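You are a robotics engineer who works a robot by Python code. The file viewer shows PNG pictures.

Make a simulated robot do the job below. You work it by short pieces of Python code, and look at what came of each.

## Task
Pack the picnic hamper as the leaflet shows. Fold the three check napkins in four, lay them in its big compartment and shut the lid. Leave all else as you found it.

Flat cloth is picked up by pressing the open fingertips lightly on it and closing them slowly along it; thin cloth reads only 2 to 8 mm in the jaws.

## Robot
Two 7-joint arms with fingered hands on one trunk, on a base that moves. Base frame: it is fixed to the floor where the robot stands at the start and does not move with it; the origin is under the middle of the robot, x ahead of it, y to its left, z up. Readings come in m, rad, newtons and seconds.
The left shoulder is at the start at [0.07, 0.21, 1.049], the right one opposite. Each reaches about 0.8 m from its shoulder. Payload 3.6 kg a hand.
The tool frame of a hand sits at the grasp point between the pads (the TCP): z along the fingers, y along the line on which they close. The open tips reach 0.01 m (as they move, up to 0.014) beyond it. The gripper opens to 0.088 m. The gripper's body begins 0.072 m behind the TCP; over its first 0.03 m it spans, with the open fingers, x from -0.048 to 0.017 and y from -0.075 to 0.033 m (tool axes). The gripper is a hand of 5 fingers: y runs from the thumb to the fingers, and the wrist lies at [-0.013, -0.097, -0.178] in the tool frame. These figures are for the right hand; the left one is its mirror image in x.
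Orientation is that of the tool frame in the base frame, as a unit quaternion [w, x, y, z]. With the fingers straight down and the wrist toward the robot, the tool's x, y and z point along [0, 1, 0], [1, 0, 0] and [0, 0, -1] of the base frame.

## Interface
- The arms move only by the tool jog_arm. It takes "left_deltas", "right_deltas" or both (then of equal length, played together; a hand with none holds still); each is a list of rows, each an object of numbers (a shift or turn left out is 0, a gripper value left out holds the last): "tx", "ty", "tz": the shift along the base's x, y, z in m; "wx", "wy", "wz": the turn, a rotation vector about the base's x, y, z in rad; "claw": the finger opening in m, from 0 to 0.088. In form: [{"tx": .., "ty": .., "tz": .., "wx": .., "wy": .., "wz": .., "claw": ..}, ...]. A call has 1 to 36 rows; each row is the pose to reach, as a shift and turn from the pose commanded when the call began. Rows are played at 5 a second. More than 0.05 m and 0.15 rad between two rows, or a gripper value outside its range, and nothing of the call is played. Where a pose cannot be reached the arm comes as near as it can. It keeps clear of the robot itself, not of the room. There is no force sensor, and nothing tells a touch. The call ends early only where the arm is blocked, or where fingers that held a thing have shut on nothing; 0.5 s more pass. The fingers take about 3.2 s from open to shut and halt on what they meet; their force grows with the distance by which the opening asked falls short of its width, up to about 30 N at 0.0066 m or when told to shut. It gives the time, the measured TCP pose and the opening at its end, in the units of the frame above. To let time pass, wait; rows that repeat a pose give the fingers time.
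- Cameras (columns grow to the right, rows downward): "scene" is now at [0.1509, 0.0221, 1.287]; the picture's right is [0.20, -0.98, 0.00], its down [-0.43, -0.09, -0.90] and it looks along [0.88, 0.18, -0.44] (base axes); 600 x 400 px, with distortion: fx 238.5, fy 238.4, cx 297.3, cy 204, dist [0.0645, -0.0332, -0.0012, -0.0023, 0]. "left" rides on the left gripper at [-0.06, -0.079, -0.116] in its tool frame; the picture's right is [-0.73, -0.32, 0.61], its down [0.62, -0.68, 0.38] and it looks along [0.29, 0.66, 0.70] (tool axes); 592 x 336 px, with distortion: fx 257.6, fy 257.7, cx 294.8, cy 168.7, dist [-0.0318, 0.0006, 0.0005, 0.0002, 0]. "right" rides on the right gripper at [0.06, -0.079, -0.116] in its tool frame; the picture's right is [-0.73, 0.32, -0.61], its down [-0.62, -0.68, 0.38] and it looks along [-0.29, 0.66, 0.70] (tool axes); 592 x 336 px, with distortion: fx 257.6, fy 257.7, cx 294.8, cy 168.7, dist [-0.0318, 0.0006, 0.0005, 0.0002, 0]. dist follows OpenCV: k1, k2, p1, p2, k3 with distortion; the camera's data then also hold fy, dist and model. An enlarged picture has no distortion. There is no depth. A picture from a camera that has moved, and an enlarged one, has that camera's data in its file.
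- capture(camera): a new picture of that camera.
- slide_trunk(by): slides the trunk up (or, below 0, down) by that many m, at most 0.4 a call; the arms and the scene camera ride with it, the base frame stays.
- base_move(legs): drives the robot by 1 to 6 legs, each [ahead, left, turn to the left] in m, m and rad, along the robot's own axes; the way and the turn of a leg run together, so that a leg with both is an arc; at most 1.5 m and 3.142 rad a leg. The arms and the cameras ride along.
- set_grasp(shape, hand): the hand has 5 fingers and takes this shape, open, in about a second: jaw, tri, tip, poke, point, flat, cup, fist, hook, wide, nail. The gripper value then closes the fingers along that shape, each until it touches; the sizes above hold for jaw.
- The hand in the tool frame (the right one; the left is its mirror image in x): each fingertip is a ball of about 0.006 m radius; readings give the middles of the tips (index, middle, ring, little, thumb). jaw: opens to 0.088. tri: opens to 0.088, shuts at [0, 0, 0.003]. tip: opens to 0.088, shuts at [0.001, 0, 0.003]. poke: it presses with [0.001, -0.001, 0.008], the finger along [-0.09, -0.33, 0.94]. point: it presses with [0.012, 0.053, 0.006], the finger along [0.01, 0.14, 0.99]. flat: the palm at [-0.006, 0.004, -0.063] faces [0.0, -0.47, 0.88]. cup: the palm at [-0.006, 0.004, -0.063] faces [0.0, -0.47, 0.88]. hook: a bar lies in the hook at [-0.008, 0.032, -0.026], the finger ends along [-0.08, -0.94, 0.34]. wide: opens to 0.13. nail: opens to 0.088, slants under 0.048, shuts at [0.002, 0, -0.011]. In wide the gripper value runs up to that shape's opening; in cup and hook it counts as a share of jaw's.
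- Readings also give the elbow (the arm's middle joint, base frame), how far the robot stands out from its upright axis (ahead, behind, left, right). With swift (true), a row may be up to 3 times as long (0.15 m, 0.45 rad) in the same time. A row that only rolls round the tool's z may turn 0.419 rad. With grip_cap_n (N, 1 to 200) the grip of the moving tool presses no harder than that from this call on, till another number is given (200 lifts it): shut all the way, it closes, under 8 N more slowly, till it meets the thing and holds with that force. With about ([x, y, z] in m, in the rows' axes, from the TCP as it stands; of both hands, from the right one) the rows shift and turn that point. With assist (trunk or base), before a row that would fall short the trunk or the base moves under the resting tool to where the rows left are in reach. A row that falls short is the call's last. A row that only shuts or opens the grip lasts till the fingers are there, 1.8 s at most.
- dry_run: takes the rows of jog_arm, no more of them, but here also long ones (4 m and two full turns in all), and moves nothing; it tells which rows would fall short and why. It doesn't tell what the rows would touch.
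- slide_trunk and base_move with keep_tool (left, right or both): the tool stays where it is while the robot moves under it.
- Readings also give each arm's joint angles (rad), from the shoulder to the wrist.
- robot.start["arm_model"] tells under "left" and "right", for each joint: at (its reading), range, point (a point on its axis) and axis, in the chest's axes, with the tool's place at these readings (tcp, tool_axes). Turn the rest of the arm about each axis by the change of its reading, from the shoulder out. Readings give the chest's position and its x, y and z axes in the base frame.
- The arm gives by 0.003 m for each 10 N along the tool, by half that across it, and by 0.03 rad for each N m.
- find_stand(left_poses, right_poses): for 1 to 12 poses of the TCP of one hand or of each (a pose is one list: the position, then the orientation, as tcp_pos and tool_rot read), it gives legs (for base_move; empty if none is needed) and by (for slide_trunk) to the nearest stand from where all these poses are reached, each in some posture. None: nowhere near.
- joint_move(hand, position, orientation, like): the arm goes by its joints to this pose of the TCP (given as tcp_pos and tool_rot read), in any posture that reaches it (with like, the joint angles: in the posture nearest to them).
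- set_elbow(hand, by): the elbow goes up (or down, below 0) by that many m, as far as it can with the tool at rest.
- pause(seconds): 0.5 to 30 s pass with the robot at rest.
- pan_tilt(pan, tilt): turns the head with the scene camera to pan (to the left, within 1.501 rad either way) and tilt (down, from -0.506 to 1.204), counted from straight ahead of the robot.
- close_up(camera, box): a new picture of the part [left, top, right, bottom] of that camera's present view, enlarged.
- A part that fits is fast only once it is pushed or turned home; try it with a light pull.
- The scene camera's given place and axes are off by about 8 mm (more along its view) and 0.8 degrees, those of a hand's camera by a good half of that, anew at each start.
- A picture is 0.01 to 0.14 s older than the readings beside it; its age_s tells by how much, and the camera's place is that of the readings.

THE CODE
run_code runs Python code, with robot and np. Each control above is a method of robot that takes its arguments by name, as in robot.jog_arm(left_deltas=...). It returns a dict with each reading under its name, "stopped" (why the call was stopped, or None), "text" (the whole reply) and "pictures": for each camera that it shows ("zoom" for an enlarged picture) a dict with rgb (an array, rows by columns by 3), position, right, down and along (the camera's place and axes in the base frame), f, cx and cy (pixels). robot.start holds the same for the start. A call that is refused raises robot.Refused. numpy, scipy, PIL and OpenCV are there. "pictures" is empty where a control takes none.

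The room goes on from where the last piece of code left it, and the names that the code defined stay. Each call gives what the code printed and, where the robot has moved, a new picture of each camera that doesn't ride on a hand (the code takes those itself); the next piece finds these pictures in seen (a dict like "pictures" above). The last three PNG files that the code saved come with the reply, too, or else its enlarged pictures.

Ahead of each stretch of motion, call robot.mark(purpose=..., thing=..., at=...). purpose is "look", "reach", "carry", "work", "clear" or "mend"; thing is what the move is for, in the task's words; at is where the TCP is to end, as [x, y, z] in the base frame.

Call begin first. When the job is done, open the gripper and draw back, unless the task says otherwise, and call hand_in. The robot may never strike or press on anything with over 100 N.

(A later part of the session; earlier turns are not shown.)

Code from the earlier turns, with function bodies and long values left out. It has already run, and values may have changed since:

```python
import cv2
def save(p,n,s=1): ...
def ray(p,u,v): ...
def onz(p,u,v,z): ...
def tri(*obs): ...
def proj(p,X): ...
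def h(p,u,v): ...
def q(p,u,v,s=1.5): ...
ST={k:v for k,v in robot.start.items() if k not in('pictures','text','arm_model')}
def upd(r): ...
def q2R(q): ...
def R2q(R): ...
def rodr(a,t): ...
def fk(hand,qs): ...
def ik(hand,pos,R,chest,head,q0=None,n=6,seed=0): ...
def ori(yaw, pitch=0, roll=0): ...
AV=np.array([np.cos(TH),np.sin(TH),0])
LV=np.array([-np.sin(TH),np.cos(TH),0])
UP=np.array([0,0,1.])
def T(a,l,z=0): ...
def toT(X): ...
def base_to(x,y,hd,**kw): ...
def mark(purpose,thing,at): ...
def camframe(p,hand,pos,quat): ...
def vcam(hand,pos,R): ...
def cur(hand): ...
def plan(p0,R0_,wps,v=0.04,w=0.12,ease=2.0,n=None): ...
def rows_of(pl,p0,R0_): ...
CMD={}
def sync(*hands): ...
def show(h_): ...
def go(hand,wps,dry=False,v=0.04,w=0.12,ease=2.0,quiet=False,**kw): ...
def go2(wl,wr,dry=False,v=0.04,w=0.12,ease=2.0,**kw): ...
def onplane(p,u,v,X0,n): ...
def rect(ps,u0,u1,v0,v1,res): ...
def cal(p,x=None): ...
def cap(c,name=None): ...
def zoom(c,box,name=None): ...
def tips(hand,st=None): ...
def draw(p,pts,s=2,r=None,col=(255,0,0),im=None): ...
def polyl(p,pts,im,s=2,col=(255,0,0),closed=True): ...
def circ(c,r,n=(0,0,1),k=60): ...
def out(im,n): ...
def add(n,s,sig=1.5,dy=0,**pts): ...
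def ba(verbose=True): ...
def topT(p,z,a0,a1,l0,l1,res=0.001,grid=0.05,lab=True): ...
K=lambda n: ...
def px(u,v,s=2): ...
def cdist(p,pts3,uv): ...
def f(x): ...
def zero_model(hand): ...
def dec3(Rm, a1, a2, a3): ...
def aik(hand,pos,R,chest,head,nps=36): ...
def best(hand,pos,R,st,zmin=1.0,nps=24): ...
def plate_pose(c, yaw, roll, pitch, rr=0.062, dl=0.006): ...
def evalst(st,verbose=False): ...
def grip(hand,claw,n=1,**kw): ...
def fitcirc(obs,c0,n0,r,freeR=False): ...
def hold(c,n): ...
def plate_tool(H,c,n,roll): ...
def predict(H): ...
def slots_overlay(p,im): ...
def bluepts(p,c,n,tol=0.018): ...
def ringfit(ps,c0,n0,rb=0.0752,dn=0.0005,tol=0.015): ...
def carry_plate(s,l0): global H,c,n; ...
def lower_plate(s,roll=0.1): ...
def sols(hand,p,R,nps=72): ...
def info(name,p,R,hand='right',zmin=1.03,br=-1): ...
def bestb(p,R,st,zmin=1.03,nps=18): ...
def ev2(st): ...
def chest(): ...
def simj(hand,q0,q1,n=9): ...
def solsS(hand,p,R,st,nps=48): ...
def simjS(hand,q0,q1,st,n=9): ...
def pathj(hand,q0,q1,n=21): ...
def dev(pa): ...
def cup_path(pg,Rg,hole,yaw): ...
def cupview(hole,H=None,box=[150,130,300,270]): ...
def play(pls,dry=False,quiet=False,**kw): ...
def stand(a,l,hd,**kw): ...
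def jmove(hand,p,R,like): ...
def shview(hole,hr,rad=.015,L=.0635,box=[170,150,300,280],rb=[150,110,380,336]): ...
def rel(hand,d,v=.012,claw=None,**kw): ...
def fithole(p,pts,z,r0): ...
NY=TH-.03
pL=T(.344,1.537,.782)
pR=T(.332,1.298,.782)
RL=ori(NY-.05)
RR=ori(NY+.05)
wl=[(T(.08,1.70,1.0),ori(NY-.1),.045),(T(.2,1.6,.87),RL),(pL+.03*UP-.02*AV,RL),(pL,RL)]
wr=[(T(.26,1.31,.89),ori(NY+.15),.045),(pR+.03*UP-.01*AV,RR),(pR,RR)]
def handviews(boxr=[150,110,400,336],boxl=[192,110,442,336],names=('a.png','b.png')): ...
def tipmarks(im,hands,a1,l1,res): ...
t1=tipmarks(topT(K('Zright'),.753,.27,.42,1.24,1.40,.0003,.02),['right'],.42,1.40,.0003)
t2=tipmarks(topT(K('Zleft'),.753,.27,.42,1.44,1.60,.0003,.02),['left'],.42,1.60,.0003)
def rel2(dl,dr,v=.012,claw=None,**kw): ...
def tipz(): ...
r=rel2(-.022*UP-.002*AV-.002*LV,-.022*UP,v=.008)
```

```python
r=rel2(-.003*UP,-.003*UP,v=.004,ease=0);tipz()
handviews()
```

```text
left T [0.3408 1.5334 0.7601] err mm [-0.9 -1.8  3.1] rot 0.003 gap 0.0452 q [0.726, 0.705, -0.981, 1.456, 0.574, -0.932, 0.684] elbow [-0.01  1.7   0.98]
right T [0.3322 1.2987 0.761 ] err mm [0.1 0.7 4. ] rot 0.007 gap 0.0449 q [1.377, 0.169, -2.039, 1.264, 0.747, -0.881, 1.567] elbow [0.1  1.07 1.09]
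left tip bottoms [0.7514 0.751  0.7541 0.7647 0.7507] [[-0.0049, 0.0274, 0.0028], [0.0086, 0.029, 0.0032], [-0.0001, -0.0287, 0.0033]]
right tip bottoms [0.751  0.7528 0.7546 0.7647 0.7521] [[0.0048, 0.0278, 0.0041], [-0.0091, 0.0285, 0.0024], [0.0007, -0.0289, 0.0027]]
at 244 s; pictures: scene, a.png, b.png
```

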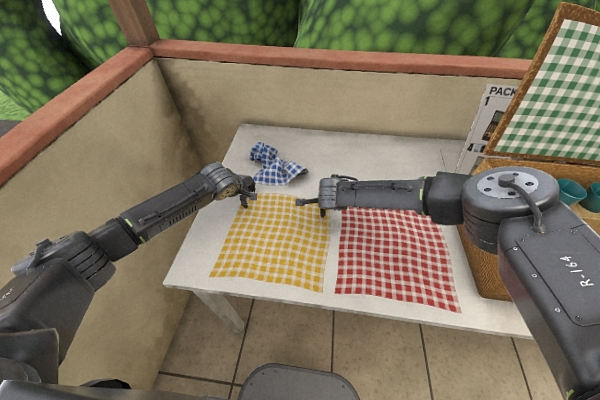

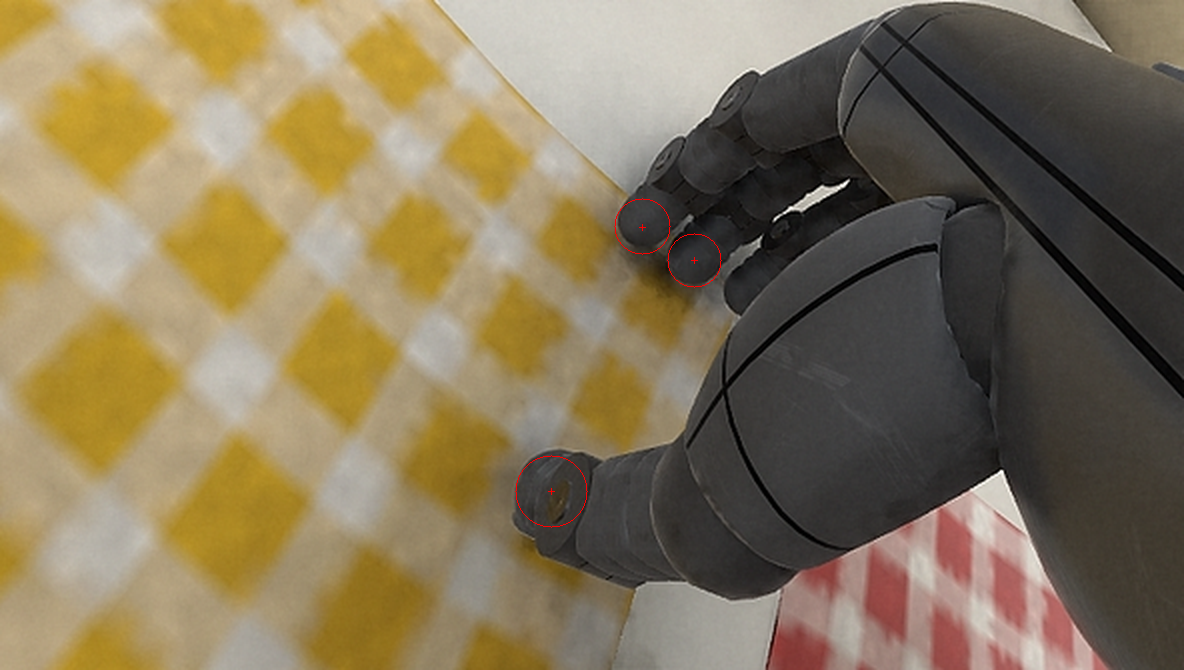

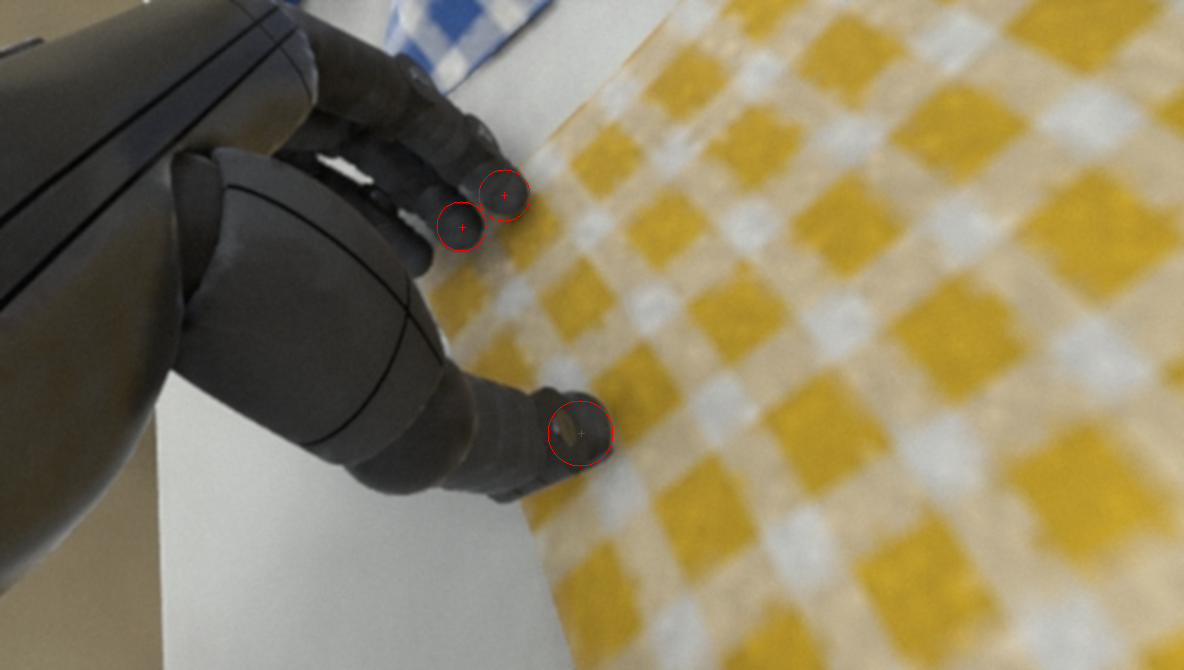

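```python
def close_slow(hands,start,dz={},step=.004,**kw):
    cs=[c for c in np.arange(start-step,0.0115,-step)]+[0,0,0]
    pls={h_:[(CMD[h_][0]+dz.get(h_,0)*UP,CMD[h_][1],float(c)) for c in cs] for h_ in hands}
    r=play(pls,**kw)
    for h_ in hands: print(h_,np.round(ST[h_+'_fingertips'],4).tolist())
    return r
mark('work','yellow napkin',CMD['right'][0])
r=close_slow(['left','right'],.045,dz={'left':.001,'right':.002},grip_cap_n=20)
handviews()
save(zoom('scene',[200,150,360,260]),'c.png',2)
```

```text
left T [0.3408 1.5338 0.7599] err mm [-1.  -1.4  1.9] rot 0.003 gap 0.0058 q [0.724, 0.707, -0.981, 1.459, 0.574, -0.934, 0.688] elbow [-0.01  1.7   0.98]
right T [0.3319 1.2987 0.7608] err mm [-0.2  0.7  1.8] rot 0.005 gap 0.0082 q [1.379, 0.173, -2.037, 1.269, 0.747, -0.883, 1.566] elbow [0.1  1.07 1.09]
left [[-0.0088, 0.0088, 0.0034], [0.0093, 0.0065, 0.0012], [0.0227, 0.0046, -0.0002], [0.0362, 0.006, -0.0095], [-0.0028, -0.0005, -0.0007]]
right [[0.0056, 0.0105, 0.0031], [-0.0087, 0.0102, 0.0033], [-0.0228, 0.0064, -0.0005], [-0.0366, 0.0083, -0.0098], [0.0017, -0.0009, -0.0008]]
at 248 s; pictures: scene, a.png, b.png, c.png
```

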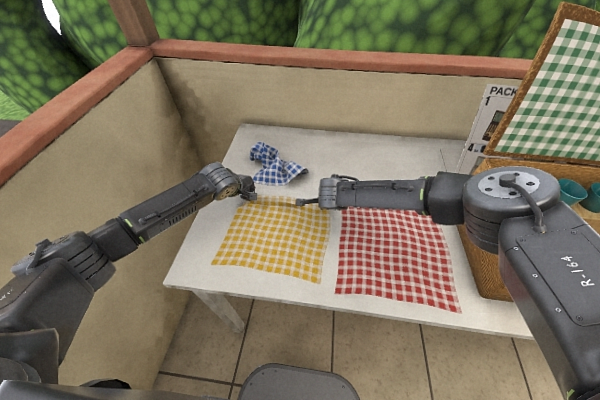

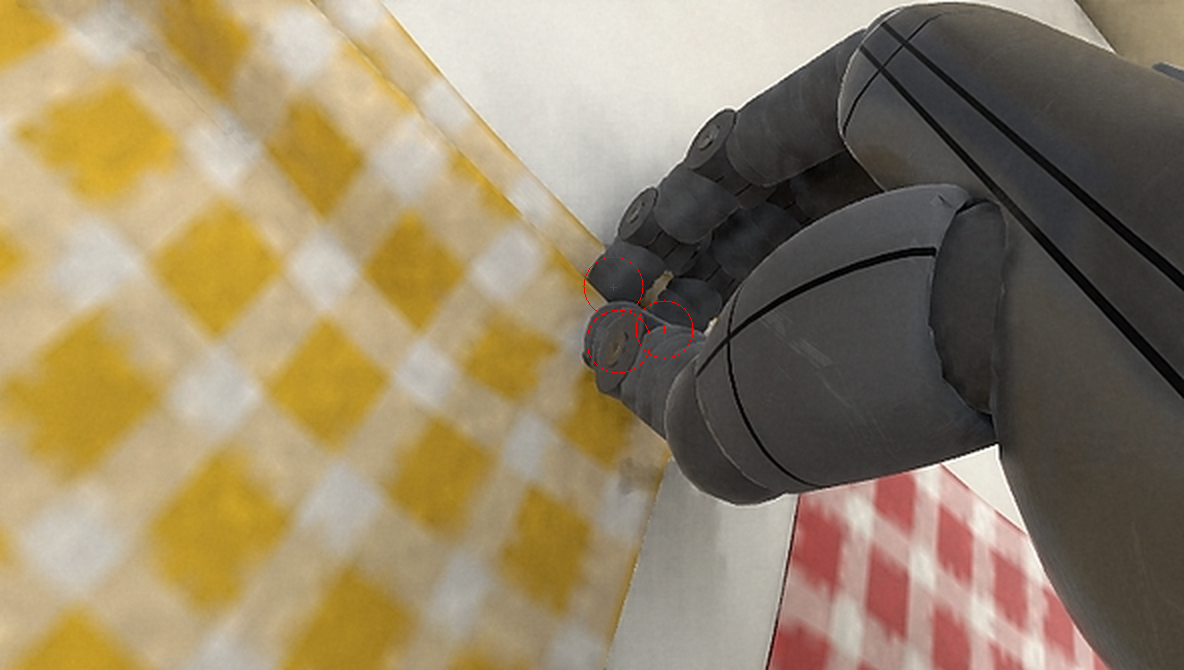

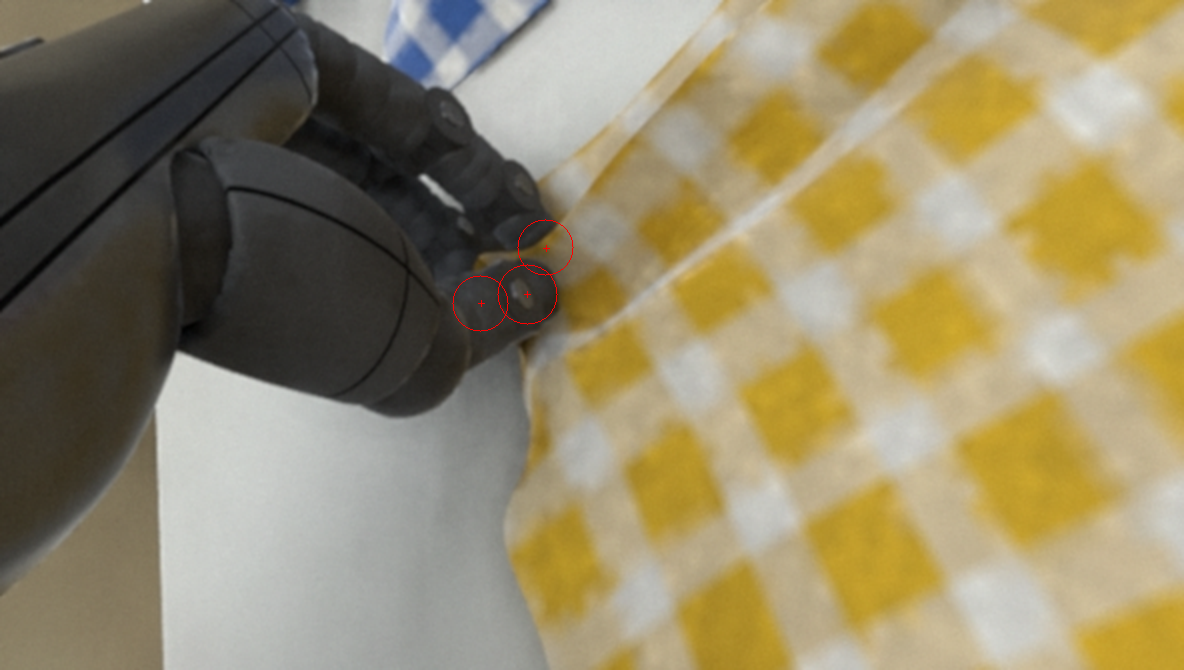

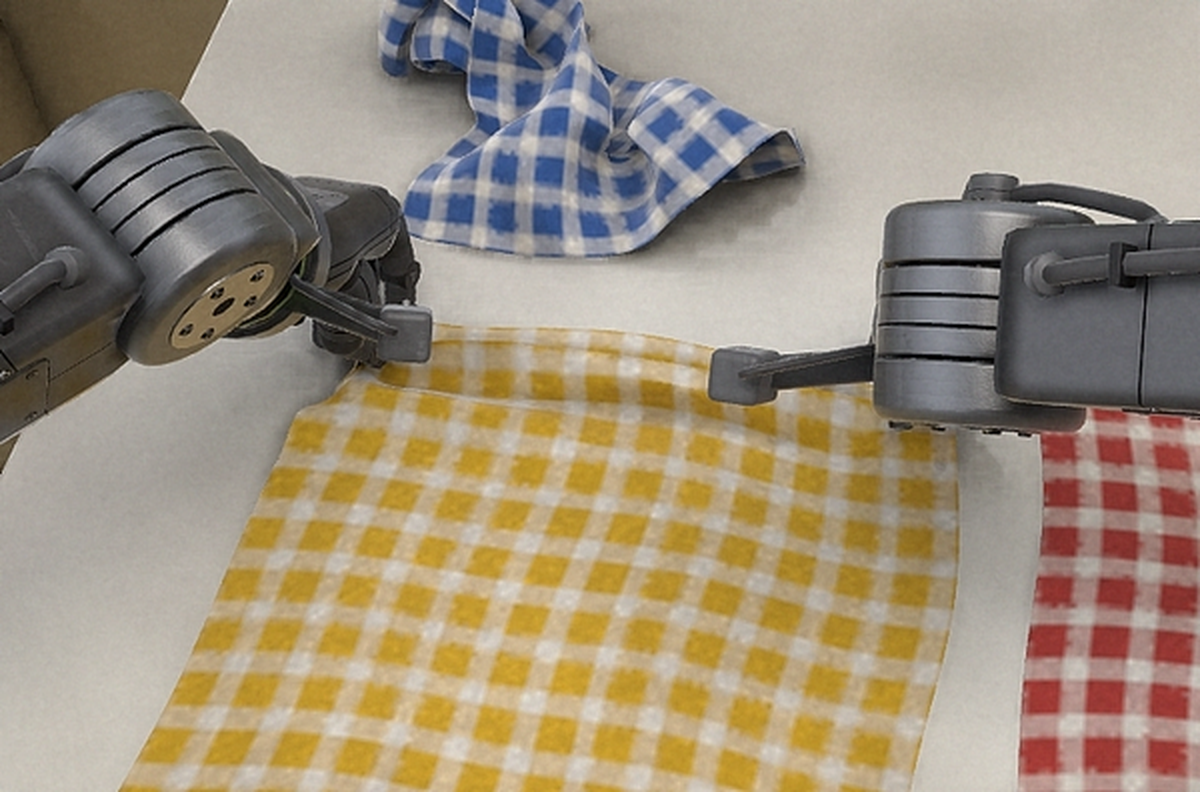

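```python
mark('work','yellow napkin',T(.11,1.305,.775))
pL,pR=CMD['left'][0],CMD['right'][0]
r=go2([(pL+.025*UP-.003*AV,RL),(pL+.07*UP-.02*AV,ori(NY-.05,.15))],[(pR+.025*UP-.003*AV,RR),(pR+.07*UP-.02*AV,ori(NY+.05,.15))],v=.015)
handviews([110,90,400,336],[192,90,482,336])
save(zoom('scene',[190,150,370,300]),'c.png',2)
for h_ in('left','right'): print(ST[h_+'_fingertips'])
```

```text
left T [0.3212 1.5337 0.8286] err mm [-0.6 -1.4  0.6] rot 0.004 gap 0.0027 q [0.674, 0.853, -0.906, 1.785, 0.468, -1.009, 0.834] elbow [-0.03  1.74  1.  ]
right T [0.3118 1.2989 0.8291] err mm [-0.4  0.8  0.1] rot 0.003 gap 0.0065 q [1.522, 0.274, -2.044, 1.614, 0.581, -1.07, 1.778] elbow [0.1  1.04 1.13]
[[-0.0118, 0.0083, 0.0037], [0.0083, 0.0059, 0.0012], [0.0229, 0.0024, -0.0005], [0.0357, 0.0026, -0.0111], [-0.0018, 0.0015, -0.0011]]
[[0.0035, 0.0105, 0.0035], [-0.0095, 0.008, 0.0012], [-0.0237, 0.0046, -0.0002], [-0.0366, 0.0061, -0.0102], [0.0011, -0.0009, -0.0018]]
at 250 s; pictures: scene, a.png, b.png, c.png
```

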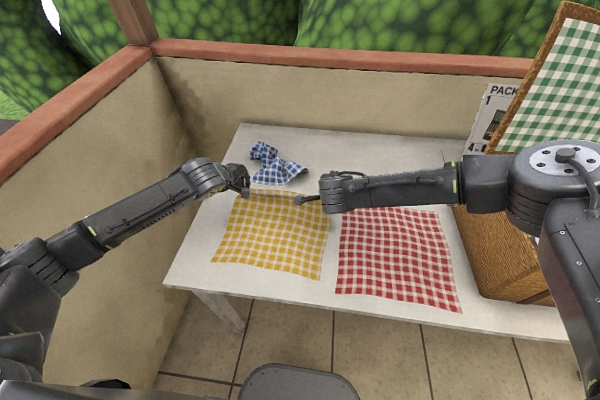

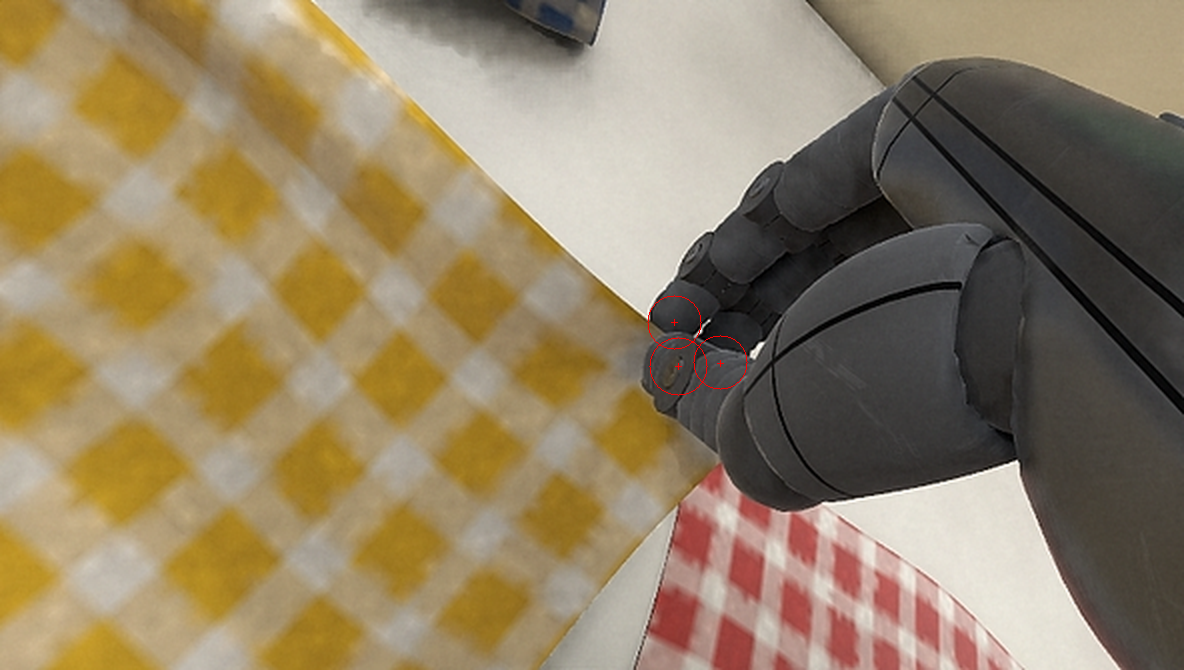

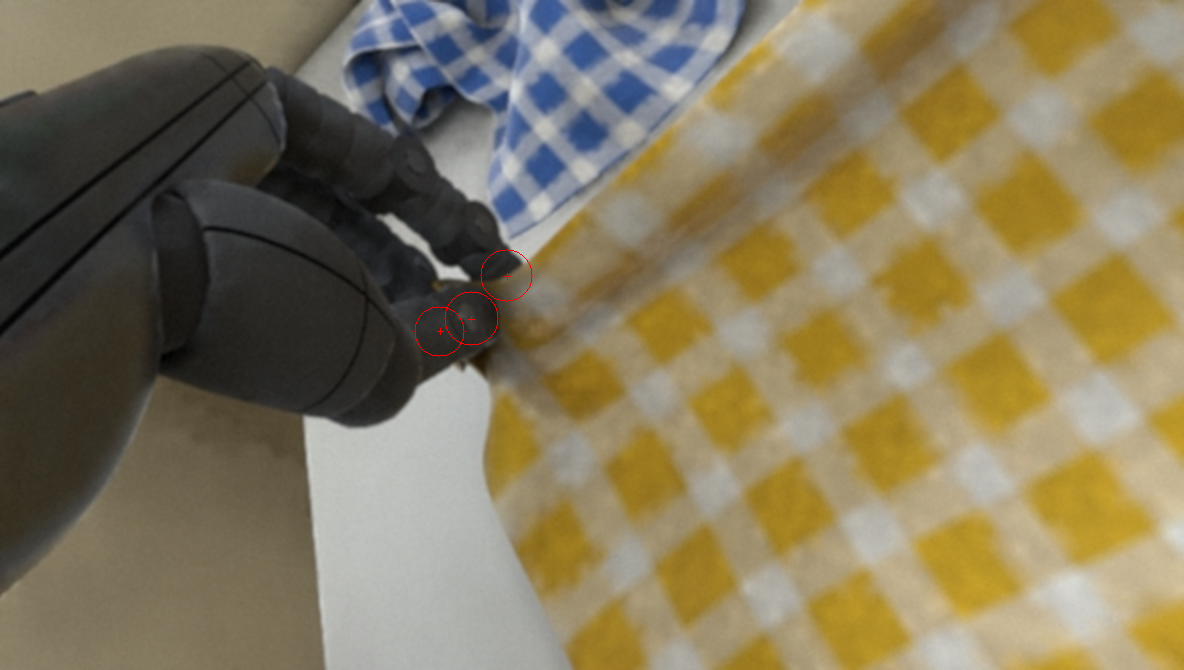

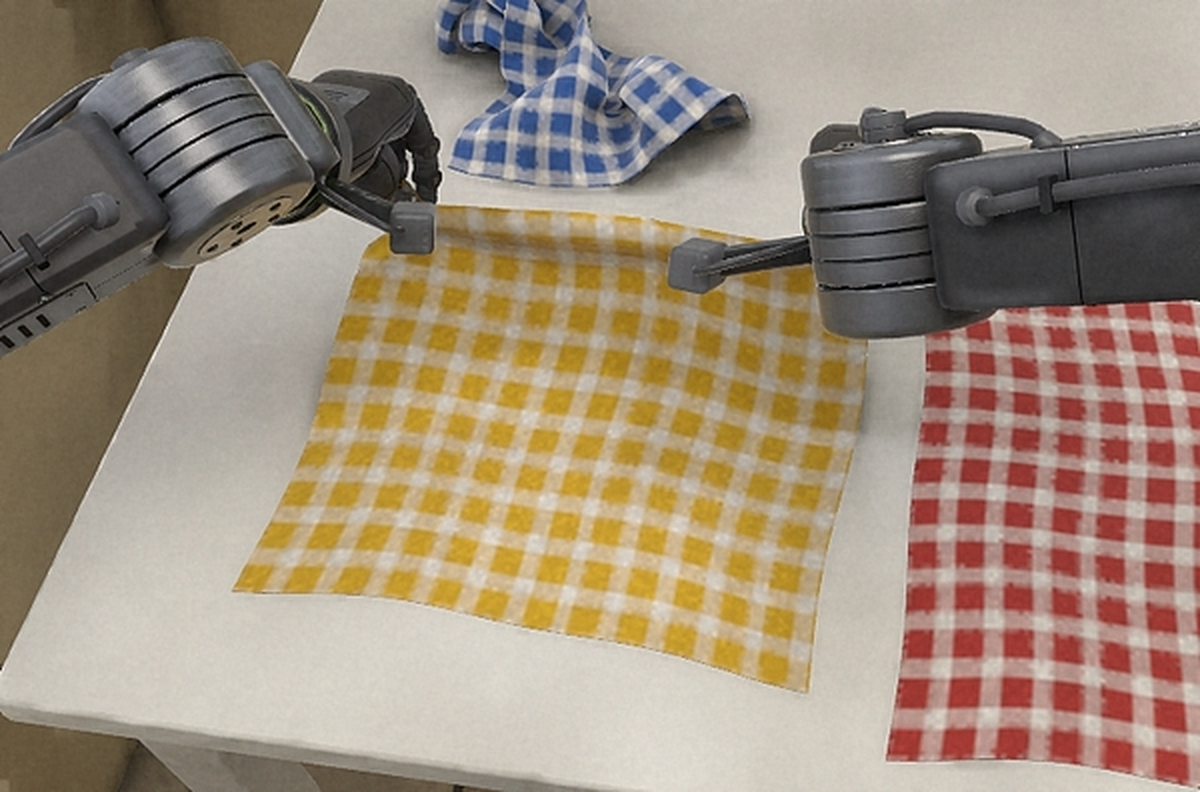

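```python
p=zoom('scene',[190,150,370,300],'S22')
YN=dict(NL=onz(p,*px(233,590),.752),NR=onz(p,*px(808,692),.752));print({k:toT(v) for k,v in YN.items()})
pL,pR=CMD['left'][0],CMD['right'][0]
r=go2([(T(.292,1.537,.868),ori(NY-.05,.3))],[(T(.283,1.301,.868),ori(NY+.05,.3))],v=.02)
r=upd(robot.base_move(legs=[[-.13,0,0]]));print(r['stopped'],toT([*ST['robot x, y, heading'][:2],0]));sync();show('left');show('right')
handviews([60,60,400,336],[192,60,532,336])
save(zoom('scene',[200,130,380,280]),'c.png',2)
```

```text
{'NL': array([0.1263, 1.5866, 0.752 ]), 'NR': array([0.1051, 1.296 , 0.752 ])}
left T [0.2912 1.536  0.8686] err mm [-0.6 -1.1  0.6] rot 0.003 gap 0.0027 q [0.576, 0.983, -0.86, 2.03, 0.293, -0.998, 1.005] elbow [-0.06  1.76  1.01]
right T [0.283  1.3019 0.8675] err mm [-0.1  0.8 -0.5] rot 0.005 gap 0.0065 q [1.552, 0.319, -2.037, 1.845, 0.4, -1.274, 1.918] elbow [0.1  1.03 1.14]
None [-0.3937  1.3215  0.    ]
left T [0.1592 1.5395 0.8682] err mm [0. 0. 0.] rot 0.0 gap 0.0027 q [0.574, 0.983, -0.86, 2.03, 0.293, -1.0, 1.005] elbow [-0.2   1.77  1.01]
right T [0.1515 1.3058 0.8674] err mm [0. 0. 0.] rot 0.0 gap 0.0065 q [1.552, 0.319, -2.037, 1.845, 0.4, -1.274, 1.918] elbow [-0.03  1.03  1.14]
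at 254 s; pictures: scene, a.png, b.png, c.png
```

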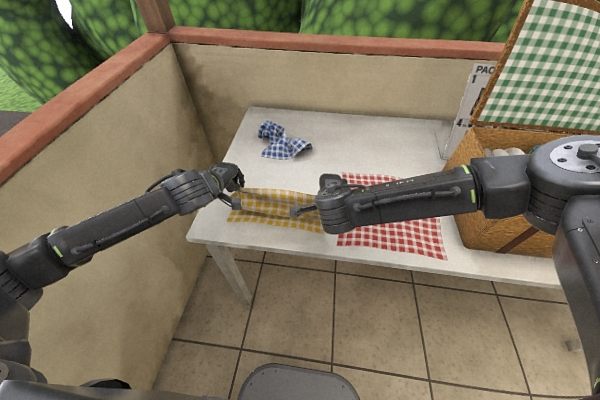

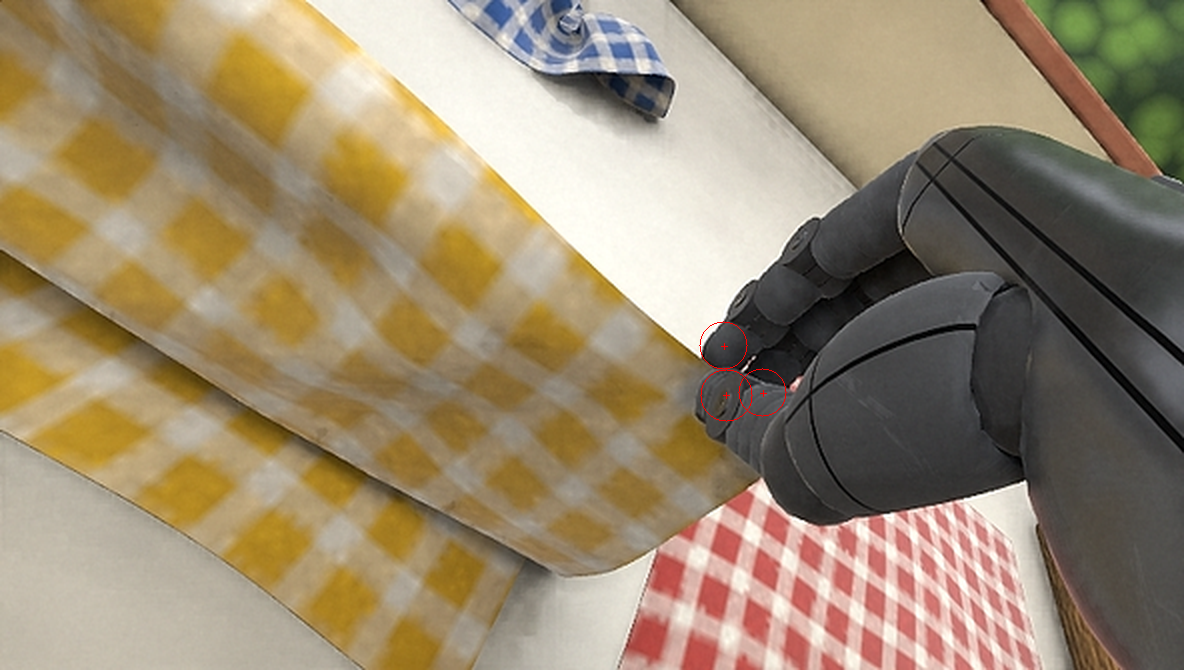

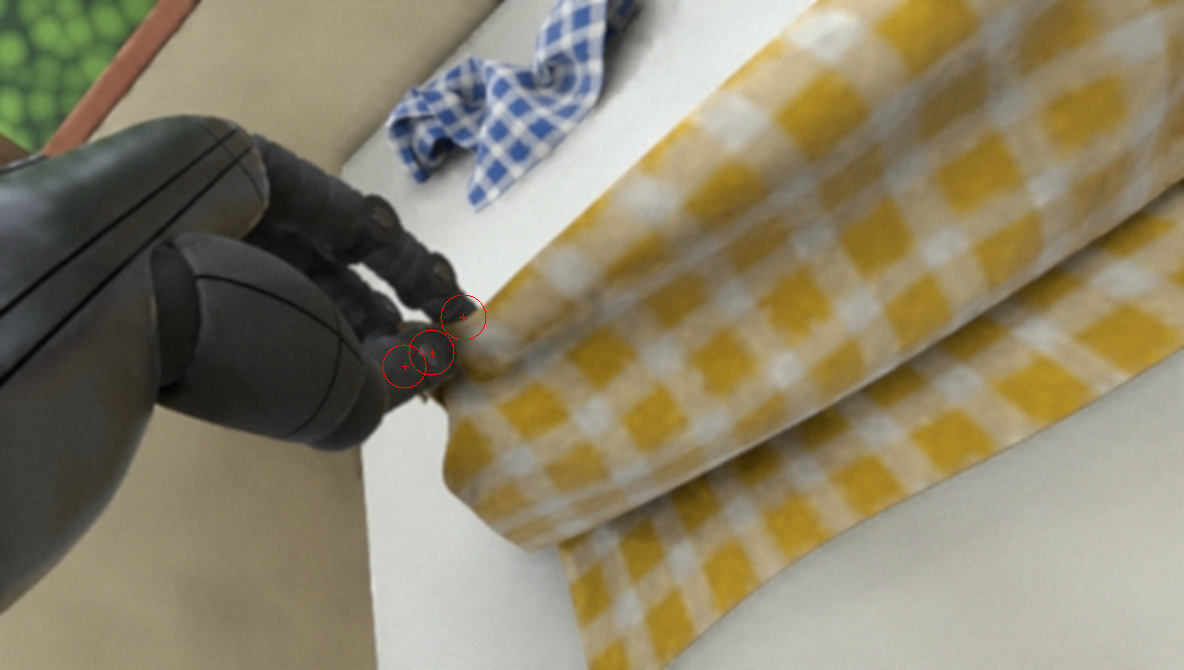

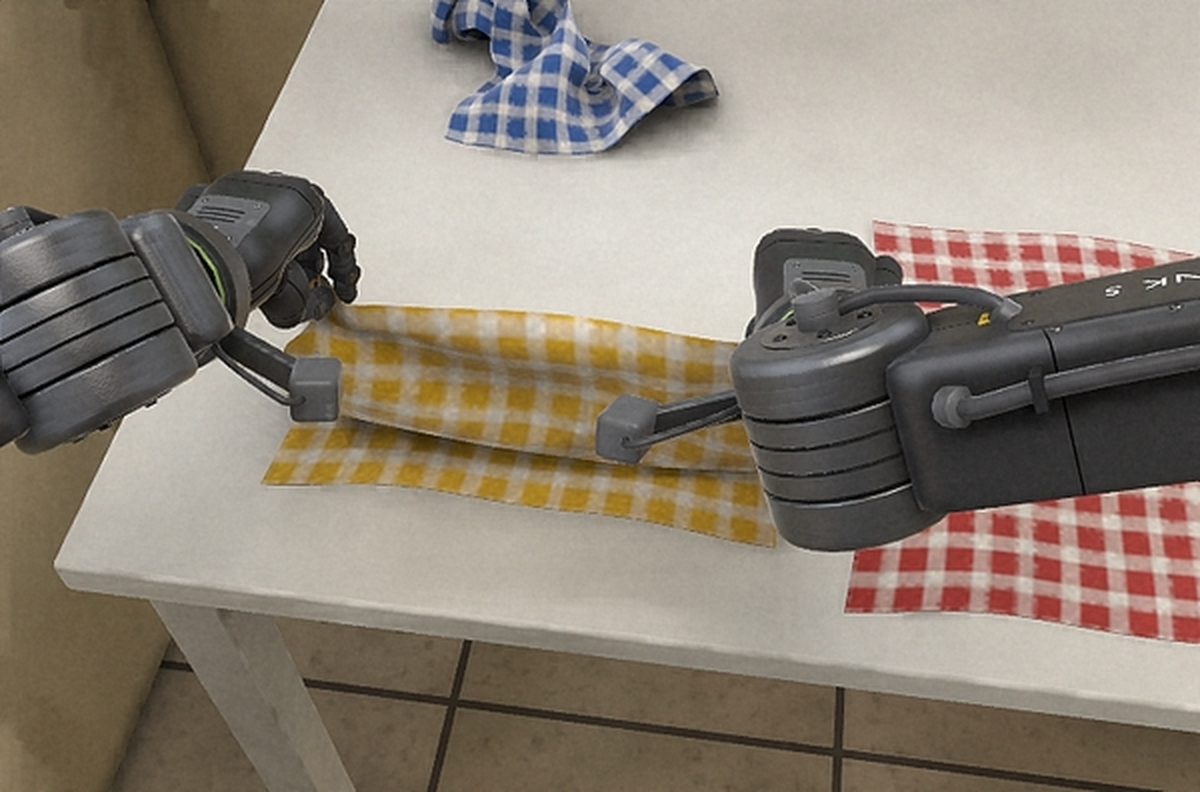

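```python
for st in[(-.394,1.3215,-.024,1.16),(-.5,1.3215,-.024,1.16),(-.5,1.3215,-.024,1.06)]:
  for hand,l,y in(('right',1.32,.05),('left',1.555,-.05)):
    for pit in(.6,.9):
        o=[x for x in solsS(hand,T(.135,l,.795),ori(NY+y,pit),st,24) if x[1][1]<1.6 and x[1][5]<0 and -1.5<x[1][2]*0+x[1][4]]
        o.sort(key=lambda x:x[2][2])
        print(st[0],st[3],hand,pit,[(round(float(x[0]),2),x[1][[3,4,5,6]].round(1).tolist(),round(float(x[2][2]),2)) for x in o[::max(1,len(o)//4)]])
```

```text
-0.394 1.16 right 0.6 [(0.41, [1.7, -0.8, -0.8, 0.9], 0.86), (0.43, [1.7, -0.8, -1.0, 1.1], 0.87), (0.3, [1.7, -0.7, -1.1, 1.3], 0.89), (0.08, [1.7, -0.5, -1.3, 1.7], 0.95)]
-0.394 1.16 right 0.9 [(0.41, [1.6, -1.5, -0.6, 1.5], 0.85), (0.53, [1.6, -1.3, -0.8, 1.6], 0.86), (0.4, [1.6, -1.2, -1.0, 1.6], 0.87), (0.24, [1.6, -1.1, -1.2, 1.7], 0.9), (0.08, [1.6, -0.9, -1.3, 1.8], 0.93)]
-0.394 1.16 left 0.6 [(0.28, [1.9, 0.5, -0.7, -0.6], 0.85), (0.09, [1.9, 0.6, -0.8, -0.9], 0.86), (0.6, [1.9, -0.1, -0.5, 0.6], 0.89), (0.6, [1.9, -0.5, -0.6, 1.4], 0.95), (0.54, [1.9, -0.6, -0.9, 1.9], 1.04), (0.11, [1.9, -0.6, -1.1, 2.4], 1.12)]
-0.394 1.16 left 0.9 [(0.29, [1.8, 1.4, -0.4, -1.5], 0.85), (0.11, [1.8, 1.3, -0.6, -1.6], 0.86), (0.74, [1.8, -1.4, -0.3, 1.9], 0.88), (0.74, [1.8, -1.3, -0.7, 2.1], 0.94), (0.37, [1.8, -1.1, -1.0, 2.3], 1.01), (0.02, [1.8, -0.9, -1.4, 2.5], 1.07)]
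-0.5 1.16 right 0.6 [(0.18, [1.3, -0.8, -0.6, 0.8], 0.89), (0.03, [1.3, -0.8, -0.5, 0.6], 0.9), (0.52, [1.3, -0.6, -0.9, 1.3], 0.92), (0.38, [1.3, -0.4, -1.0, 1.7], 0.97), (0.31, [1.3, -0.1, -1.1, 2.0], 1.04), (0.13, [1.3, 0.1, -1.1, 2.4], 1.1)]
-0.5 1.16 right 0.9 [(0.4, [1.1, -1.4, -0.7, 1.7], 0.89), (0.46, [1.1, -1.0, -1.0, 1.9], 0.92), (0.24, [1.1, -0.7, -1.2, 2.1], 0.98), (0.1, [1.1, -0.3, -1.3, 2.3], 1.03)]
-0.5 1.16 left 0.6 [(0.51, [1.5, 0.4, -0.5, -0.3], 0.87), (0.17, [1.5, 0.5, -0.7, -0.9], 0.88), (0.96, [1.5, -0.2, -0.5, 1.0], 0.92), (0.75, [1.5, -0.5, -0.7, 2.0], 1.03), (0.01, [1.5, 0.1, -1.1, -2.4], 1.11)]
-0.5 1.16 left 0.9 [(0.51, [1.4, 1.6, -0.1, -1.5], 0.86), (0.19, [1.4, 1.3, -0.5, -1.6], 0.87), (0.92, [1.4, -1.4, -0.4, 2.1], 0.91), (0.71, [1.4, -1.2, -0.7, 2.3], 0.97), (0.41, [1.4, -0.9, -1.0, 2.5], 1.04), (0.03, [1.4, 0.4, -1.4, -2.5], 1.07)]
-0.5 1.06 right 0.6 [(0.18, [1.5, -0.6, -0.8, 0.5], 0.8), (0.01, [1.5, -0.6, -0.7, 0.3], 0.8), (0.31, [1.5, -0.4, -1.1, 1.1], 0.84), (0.22, [1.5, -0.1, -1.2, 1.5], 0.92), (0.21, [1.5, 0.1, -1.2, 1.9], 1.01), (0.17, [1.5, 0.3, -1.1, 2.3], 1.09)]
-0.5 1.06 right 0.9 [(0.2, [1.5, -1.1, -0.5, 0.9], 0.78), (0.04, [1.5, -1.0, -0.3, 0.7], 0.79), (0.46, [1.5, -0.8, -1.0, 1.4], 0.82), (0.22, [1.5, -0.6, -1.2, 1.7], 0.89), (0.06, [1.5, -0.3, -1.4, 2.1], 0.97)]
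-0.5 1.06 left 0.6 [(0.51, [1.8, 0.3, -0.8, -0.2], 0.78), (0.64, [1.8, 0.2, -0.8, 0.1], 0.79), (0.69, [1.8, 0.2, -0.7, 0.4], 0.81), (0.73, [1.8, 0.0, -0.7, 1.0], 0.89), (0.69, [1.8, -0.2, -0.7, 1.7], 0.99), (0.14, [1.8, -0.3, -0.8, 2.3], 1.08)]
-0.5 1.06 left 0.9 [(0.51, [1.7, 0.5, -0.4, -0.4], 0.76), (0.7, [1.7, 0.1, -0.3, 0.2], 0.78), (0.79, [1.7, -0.3, -0.3, 0.8], 0.8), (0.79, [1.7, -0.7, -0.6, 1.7], 0.87), (0.57, [1.7, -0.8, -0.8, 2.1], 0.96), (0.17, [1.7, -0.6, -1.1, 2.5], 1.04)]
at 254 s; pictures: none, as the robot has not moved
```

```python
r=upd(robot.base_move(legs=[[-.07,0,0]],keep_tool='both'));print(r['stopped'],toT([*ST['robot x, y, heading'][:2],0]));sync()
wl=[(T(.215,1.552,.858),ori(NY-.1,.75))];wr=[(T(.20,1.316,.858),ori(NY+.15,.75))]
r=go2(wl+[(T(.15,1.56,.79),ori(NY-.1,.9))],wr+[(T(.135,1.324,.79),ori(NY+.15,.9))],dry=True)
if 'every row' in r['text']: r=go2(wl,wr,v=.02,w=.08)
handviews([60,60,400,336],[192,60,532,336])
save(zoom('scene',[200,110,380,260]),'c.png',2)
```

```text
None [-0.4653  1.3233  0.    ]
dry 9 rows: every row is in reach
left fingertips at the last pose, as now bent (base frame): [[0.615, 1.404, 0.794], [0.612, 1.424, 0.794], [0.607, 1.438, 0.792], [0.6, 1.451, 0.799], [0.607, 1.413, 0.792]]
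right fingertips at the last pose, as now bent (base frame): [[0.634, 1.186, 0.798], [0.634, 1.173, 0.795], [0.634, 1.158, 0.793], [0.631, 1.144, 0.801], [0.624, 1.18, 0.79]]
left T [0.2149 1.552  0.8577] err mm [-0.1 -0.  -0.3] rot 0.002 gap 0.0027 q [0.471, 0.639, -0.609, 1.494, -0.271, -0.37, 1.065] elbow [-0.25  1.7   0.94]
right T [0.1999 1.3166 0.8585] err mm [-0.1  0.5  0.5] rot 0.004 gap 0.0065 q [1.353, 0.223, -2.044, 1.367, -0.229, -1.068, 2.101] elbow [-0.11  1.06  1.08]
at 258 s; pictures: scene, a.png, b.png, c.png
```

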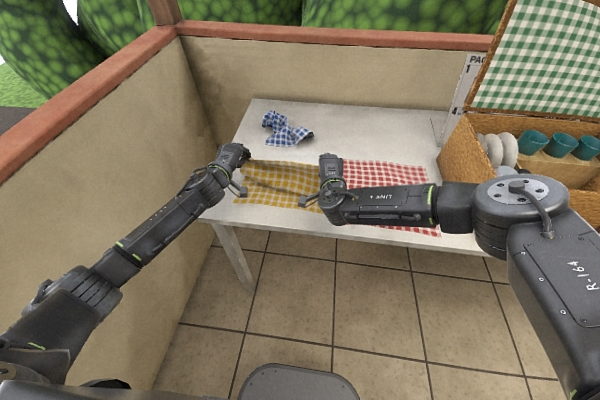

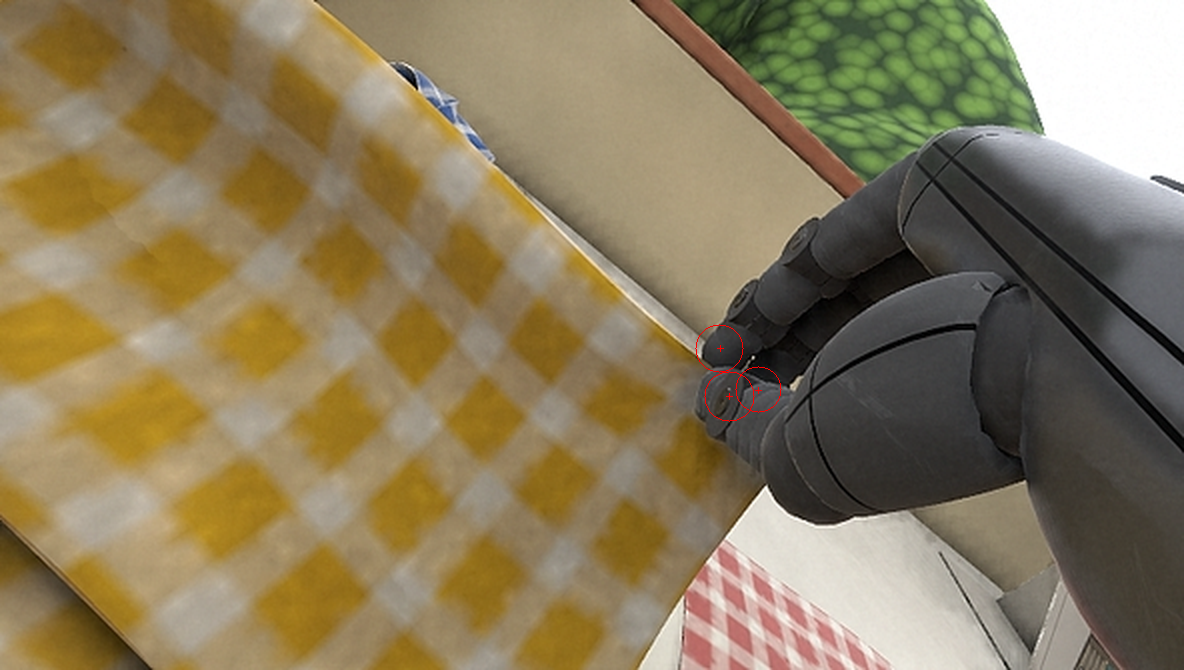

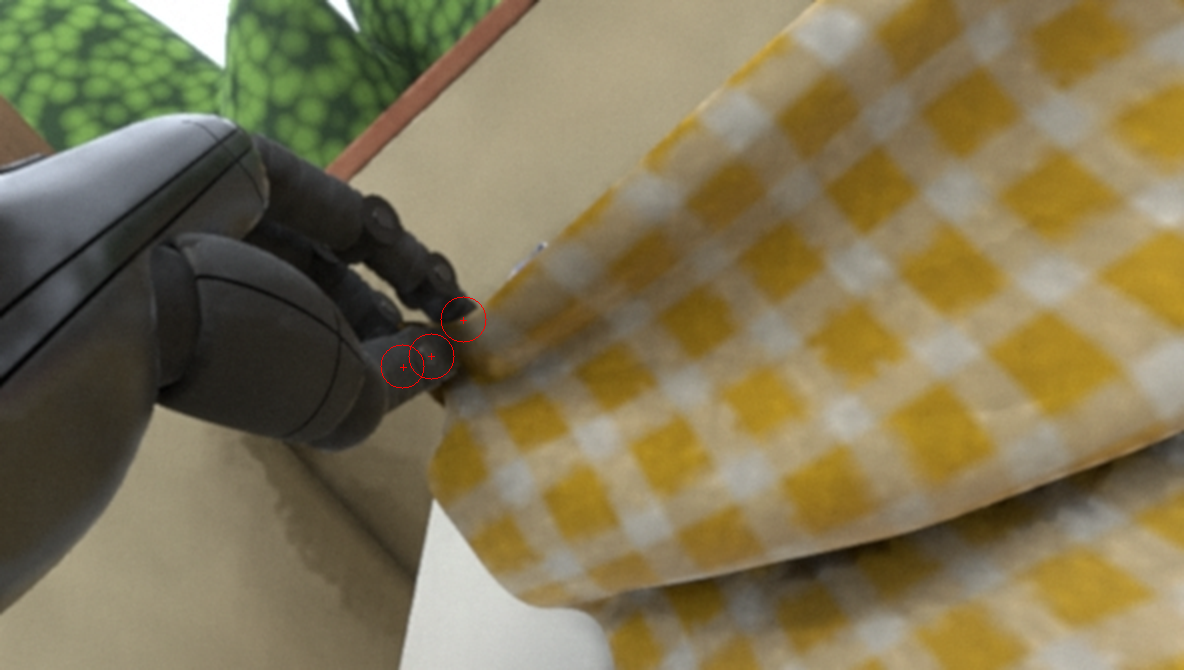

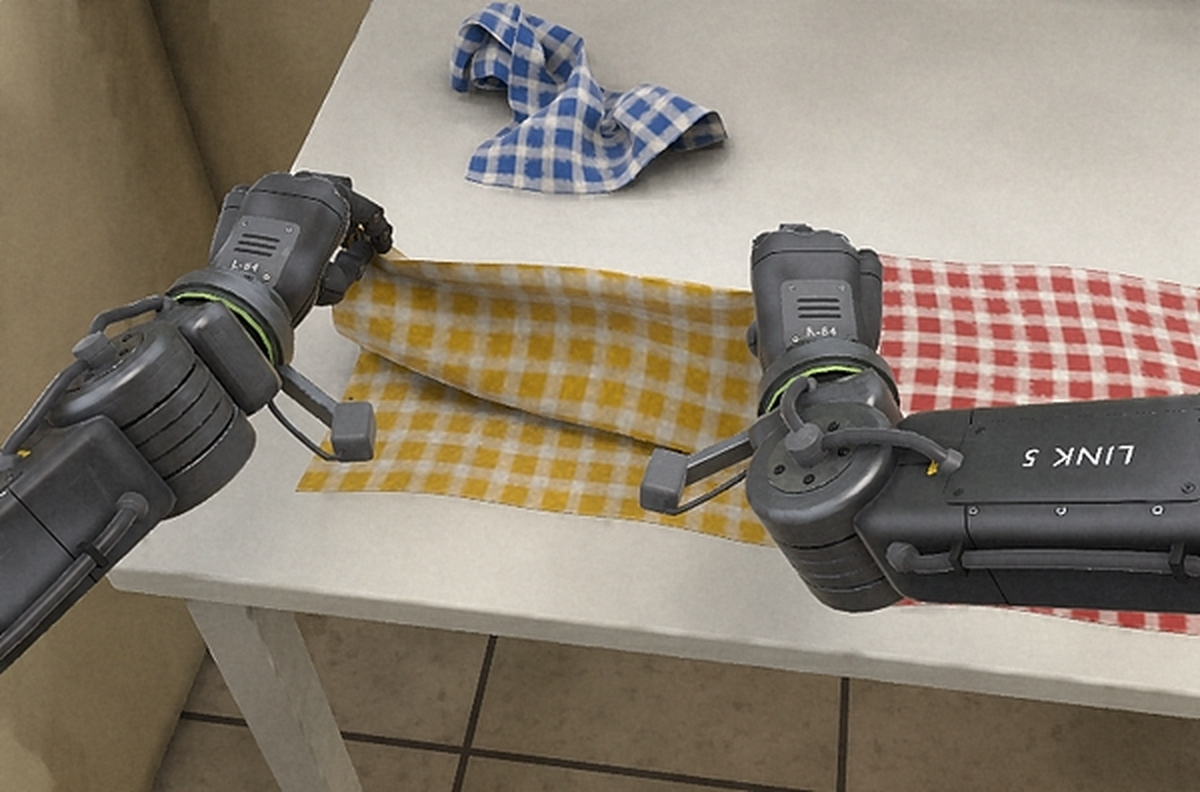

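```python
import inspect
show('left'); show('right')
p=cap('scene','s0'); save(p,'a.png',2)
```

```text
left T [0.2149 1.552  0.8577] err mm [-0.1 -0.  -0.3] rot 0.002 gap 0.0027 q [0.471, 0.639, -0.609, 1.494, -0.271, -0.37, 1.065] elbow [-0.25  1.7   0.94]
right T [0.1999 1.3166 0.8585] err mm [-0.1  0.5  0.5] rot 0.004 gap 0.0065 q [1.353, 0.223, -2.044, 1.367, -0.229, -1.068, 2.101] elbow [-0.11  1.06  1.08]
at 258 s; pictures: a.png
```

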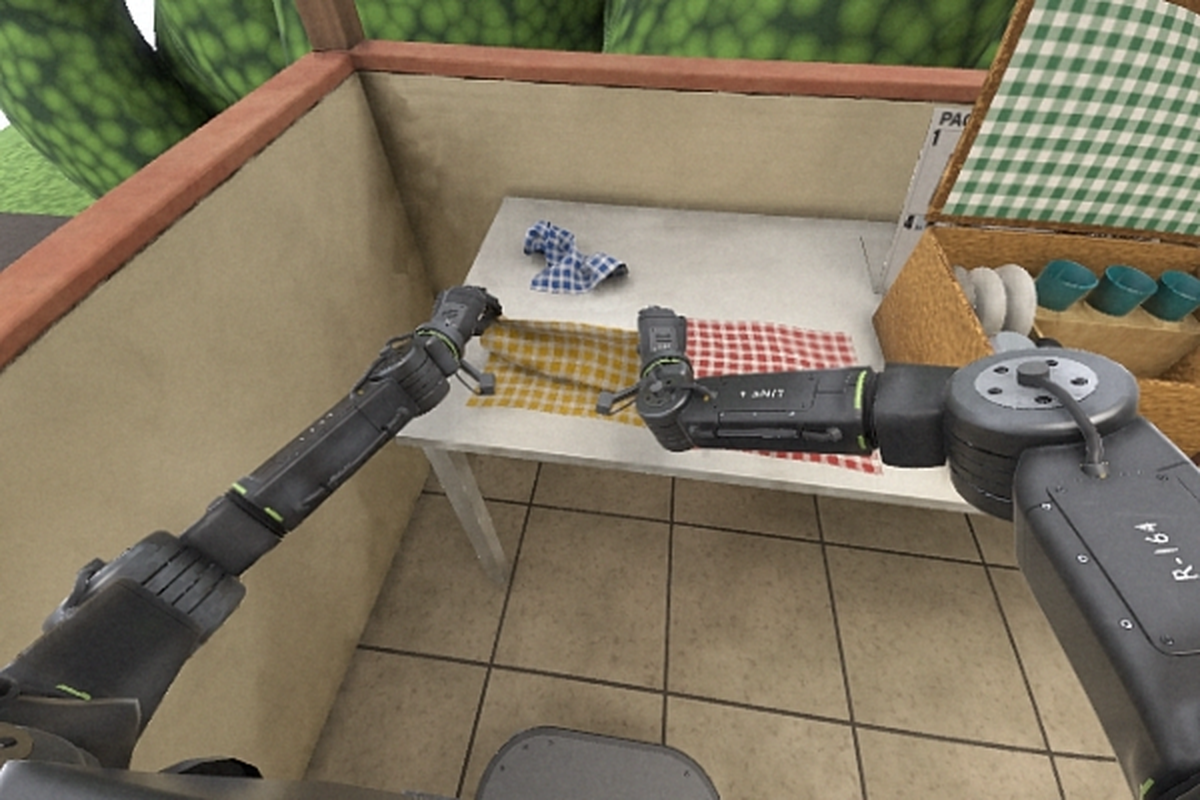

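```python
pr=cap('right','r0'); pl=cap('left','l0')
save(pr,'a.png',2); save(pl,'b.png',2)
z=zoom('scene',[210,130,360,230],'z0'); save(z,'c.png',1)
```

```text
at 258 s; pictures: a.png, b.png, c.png
```

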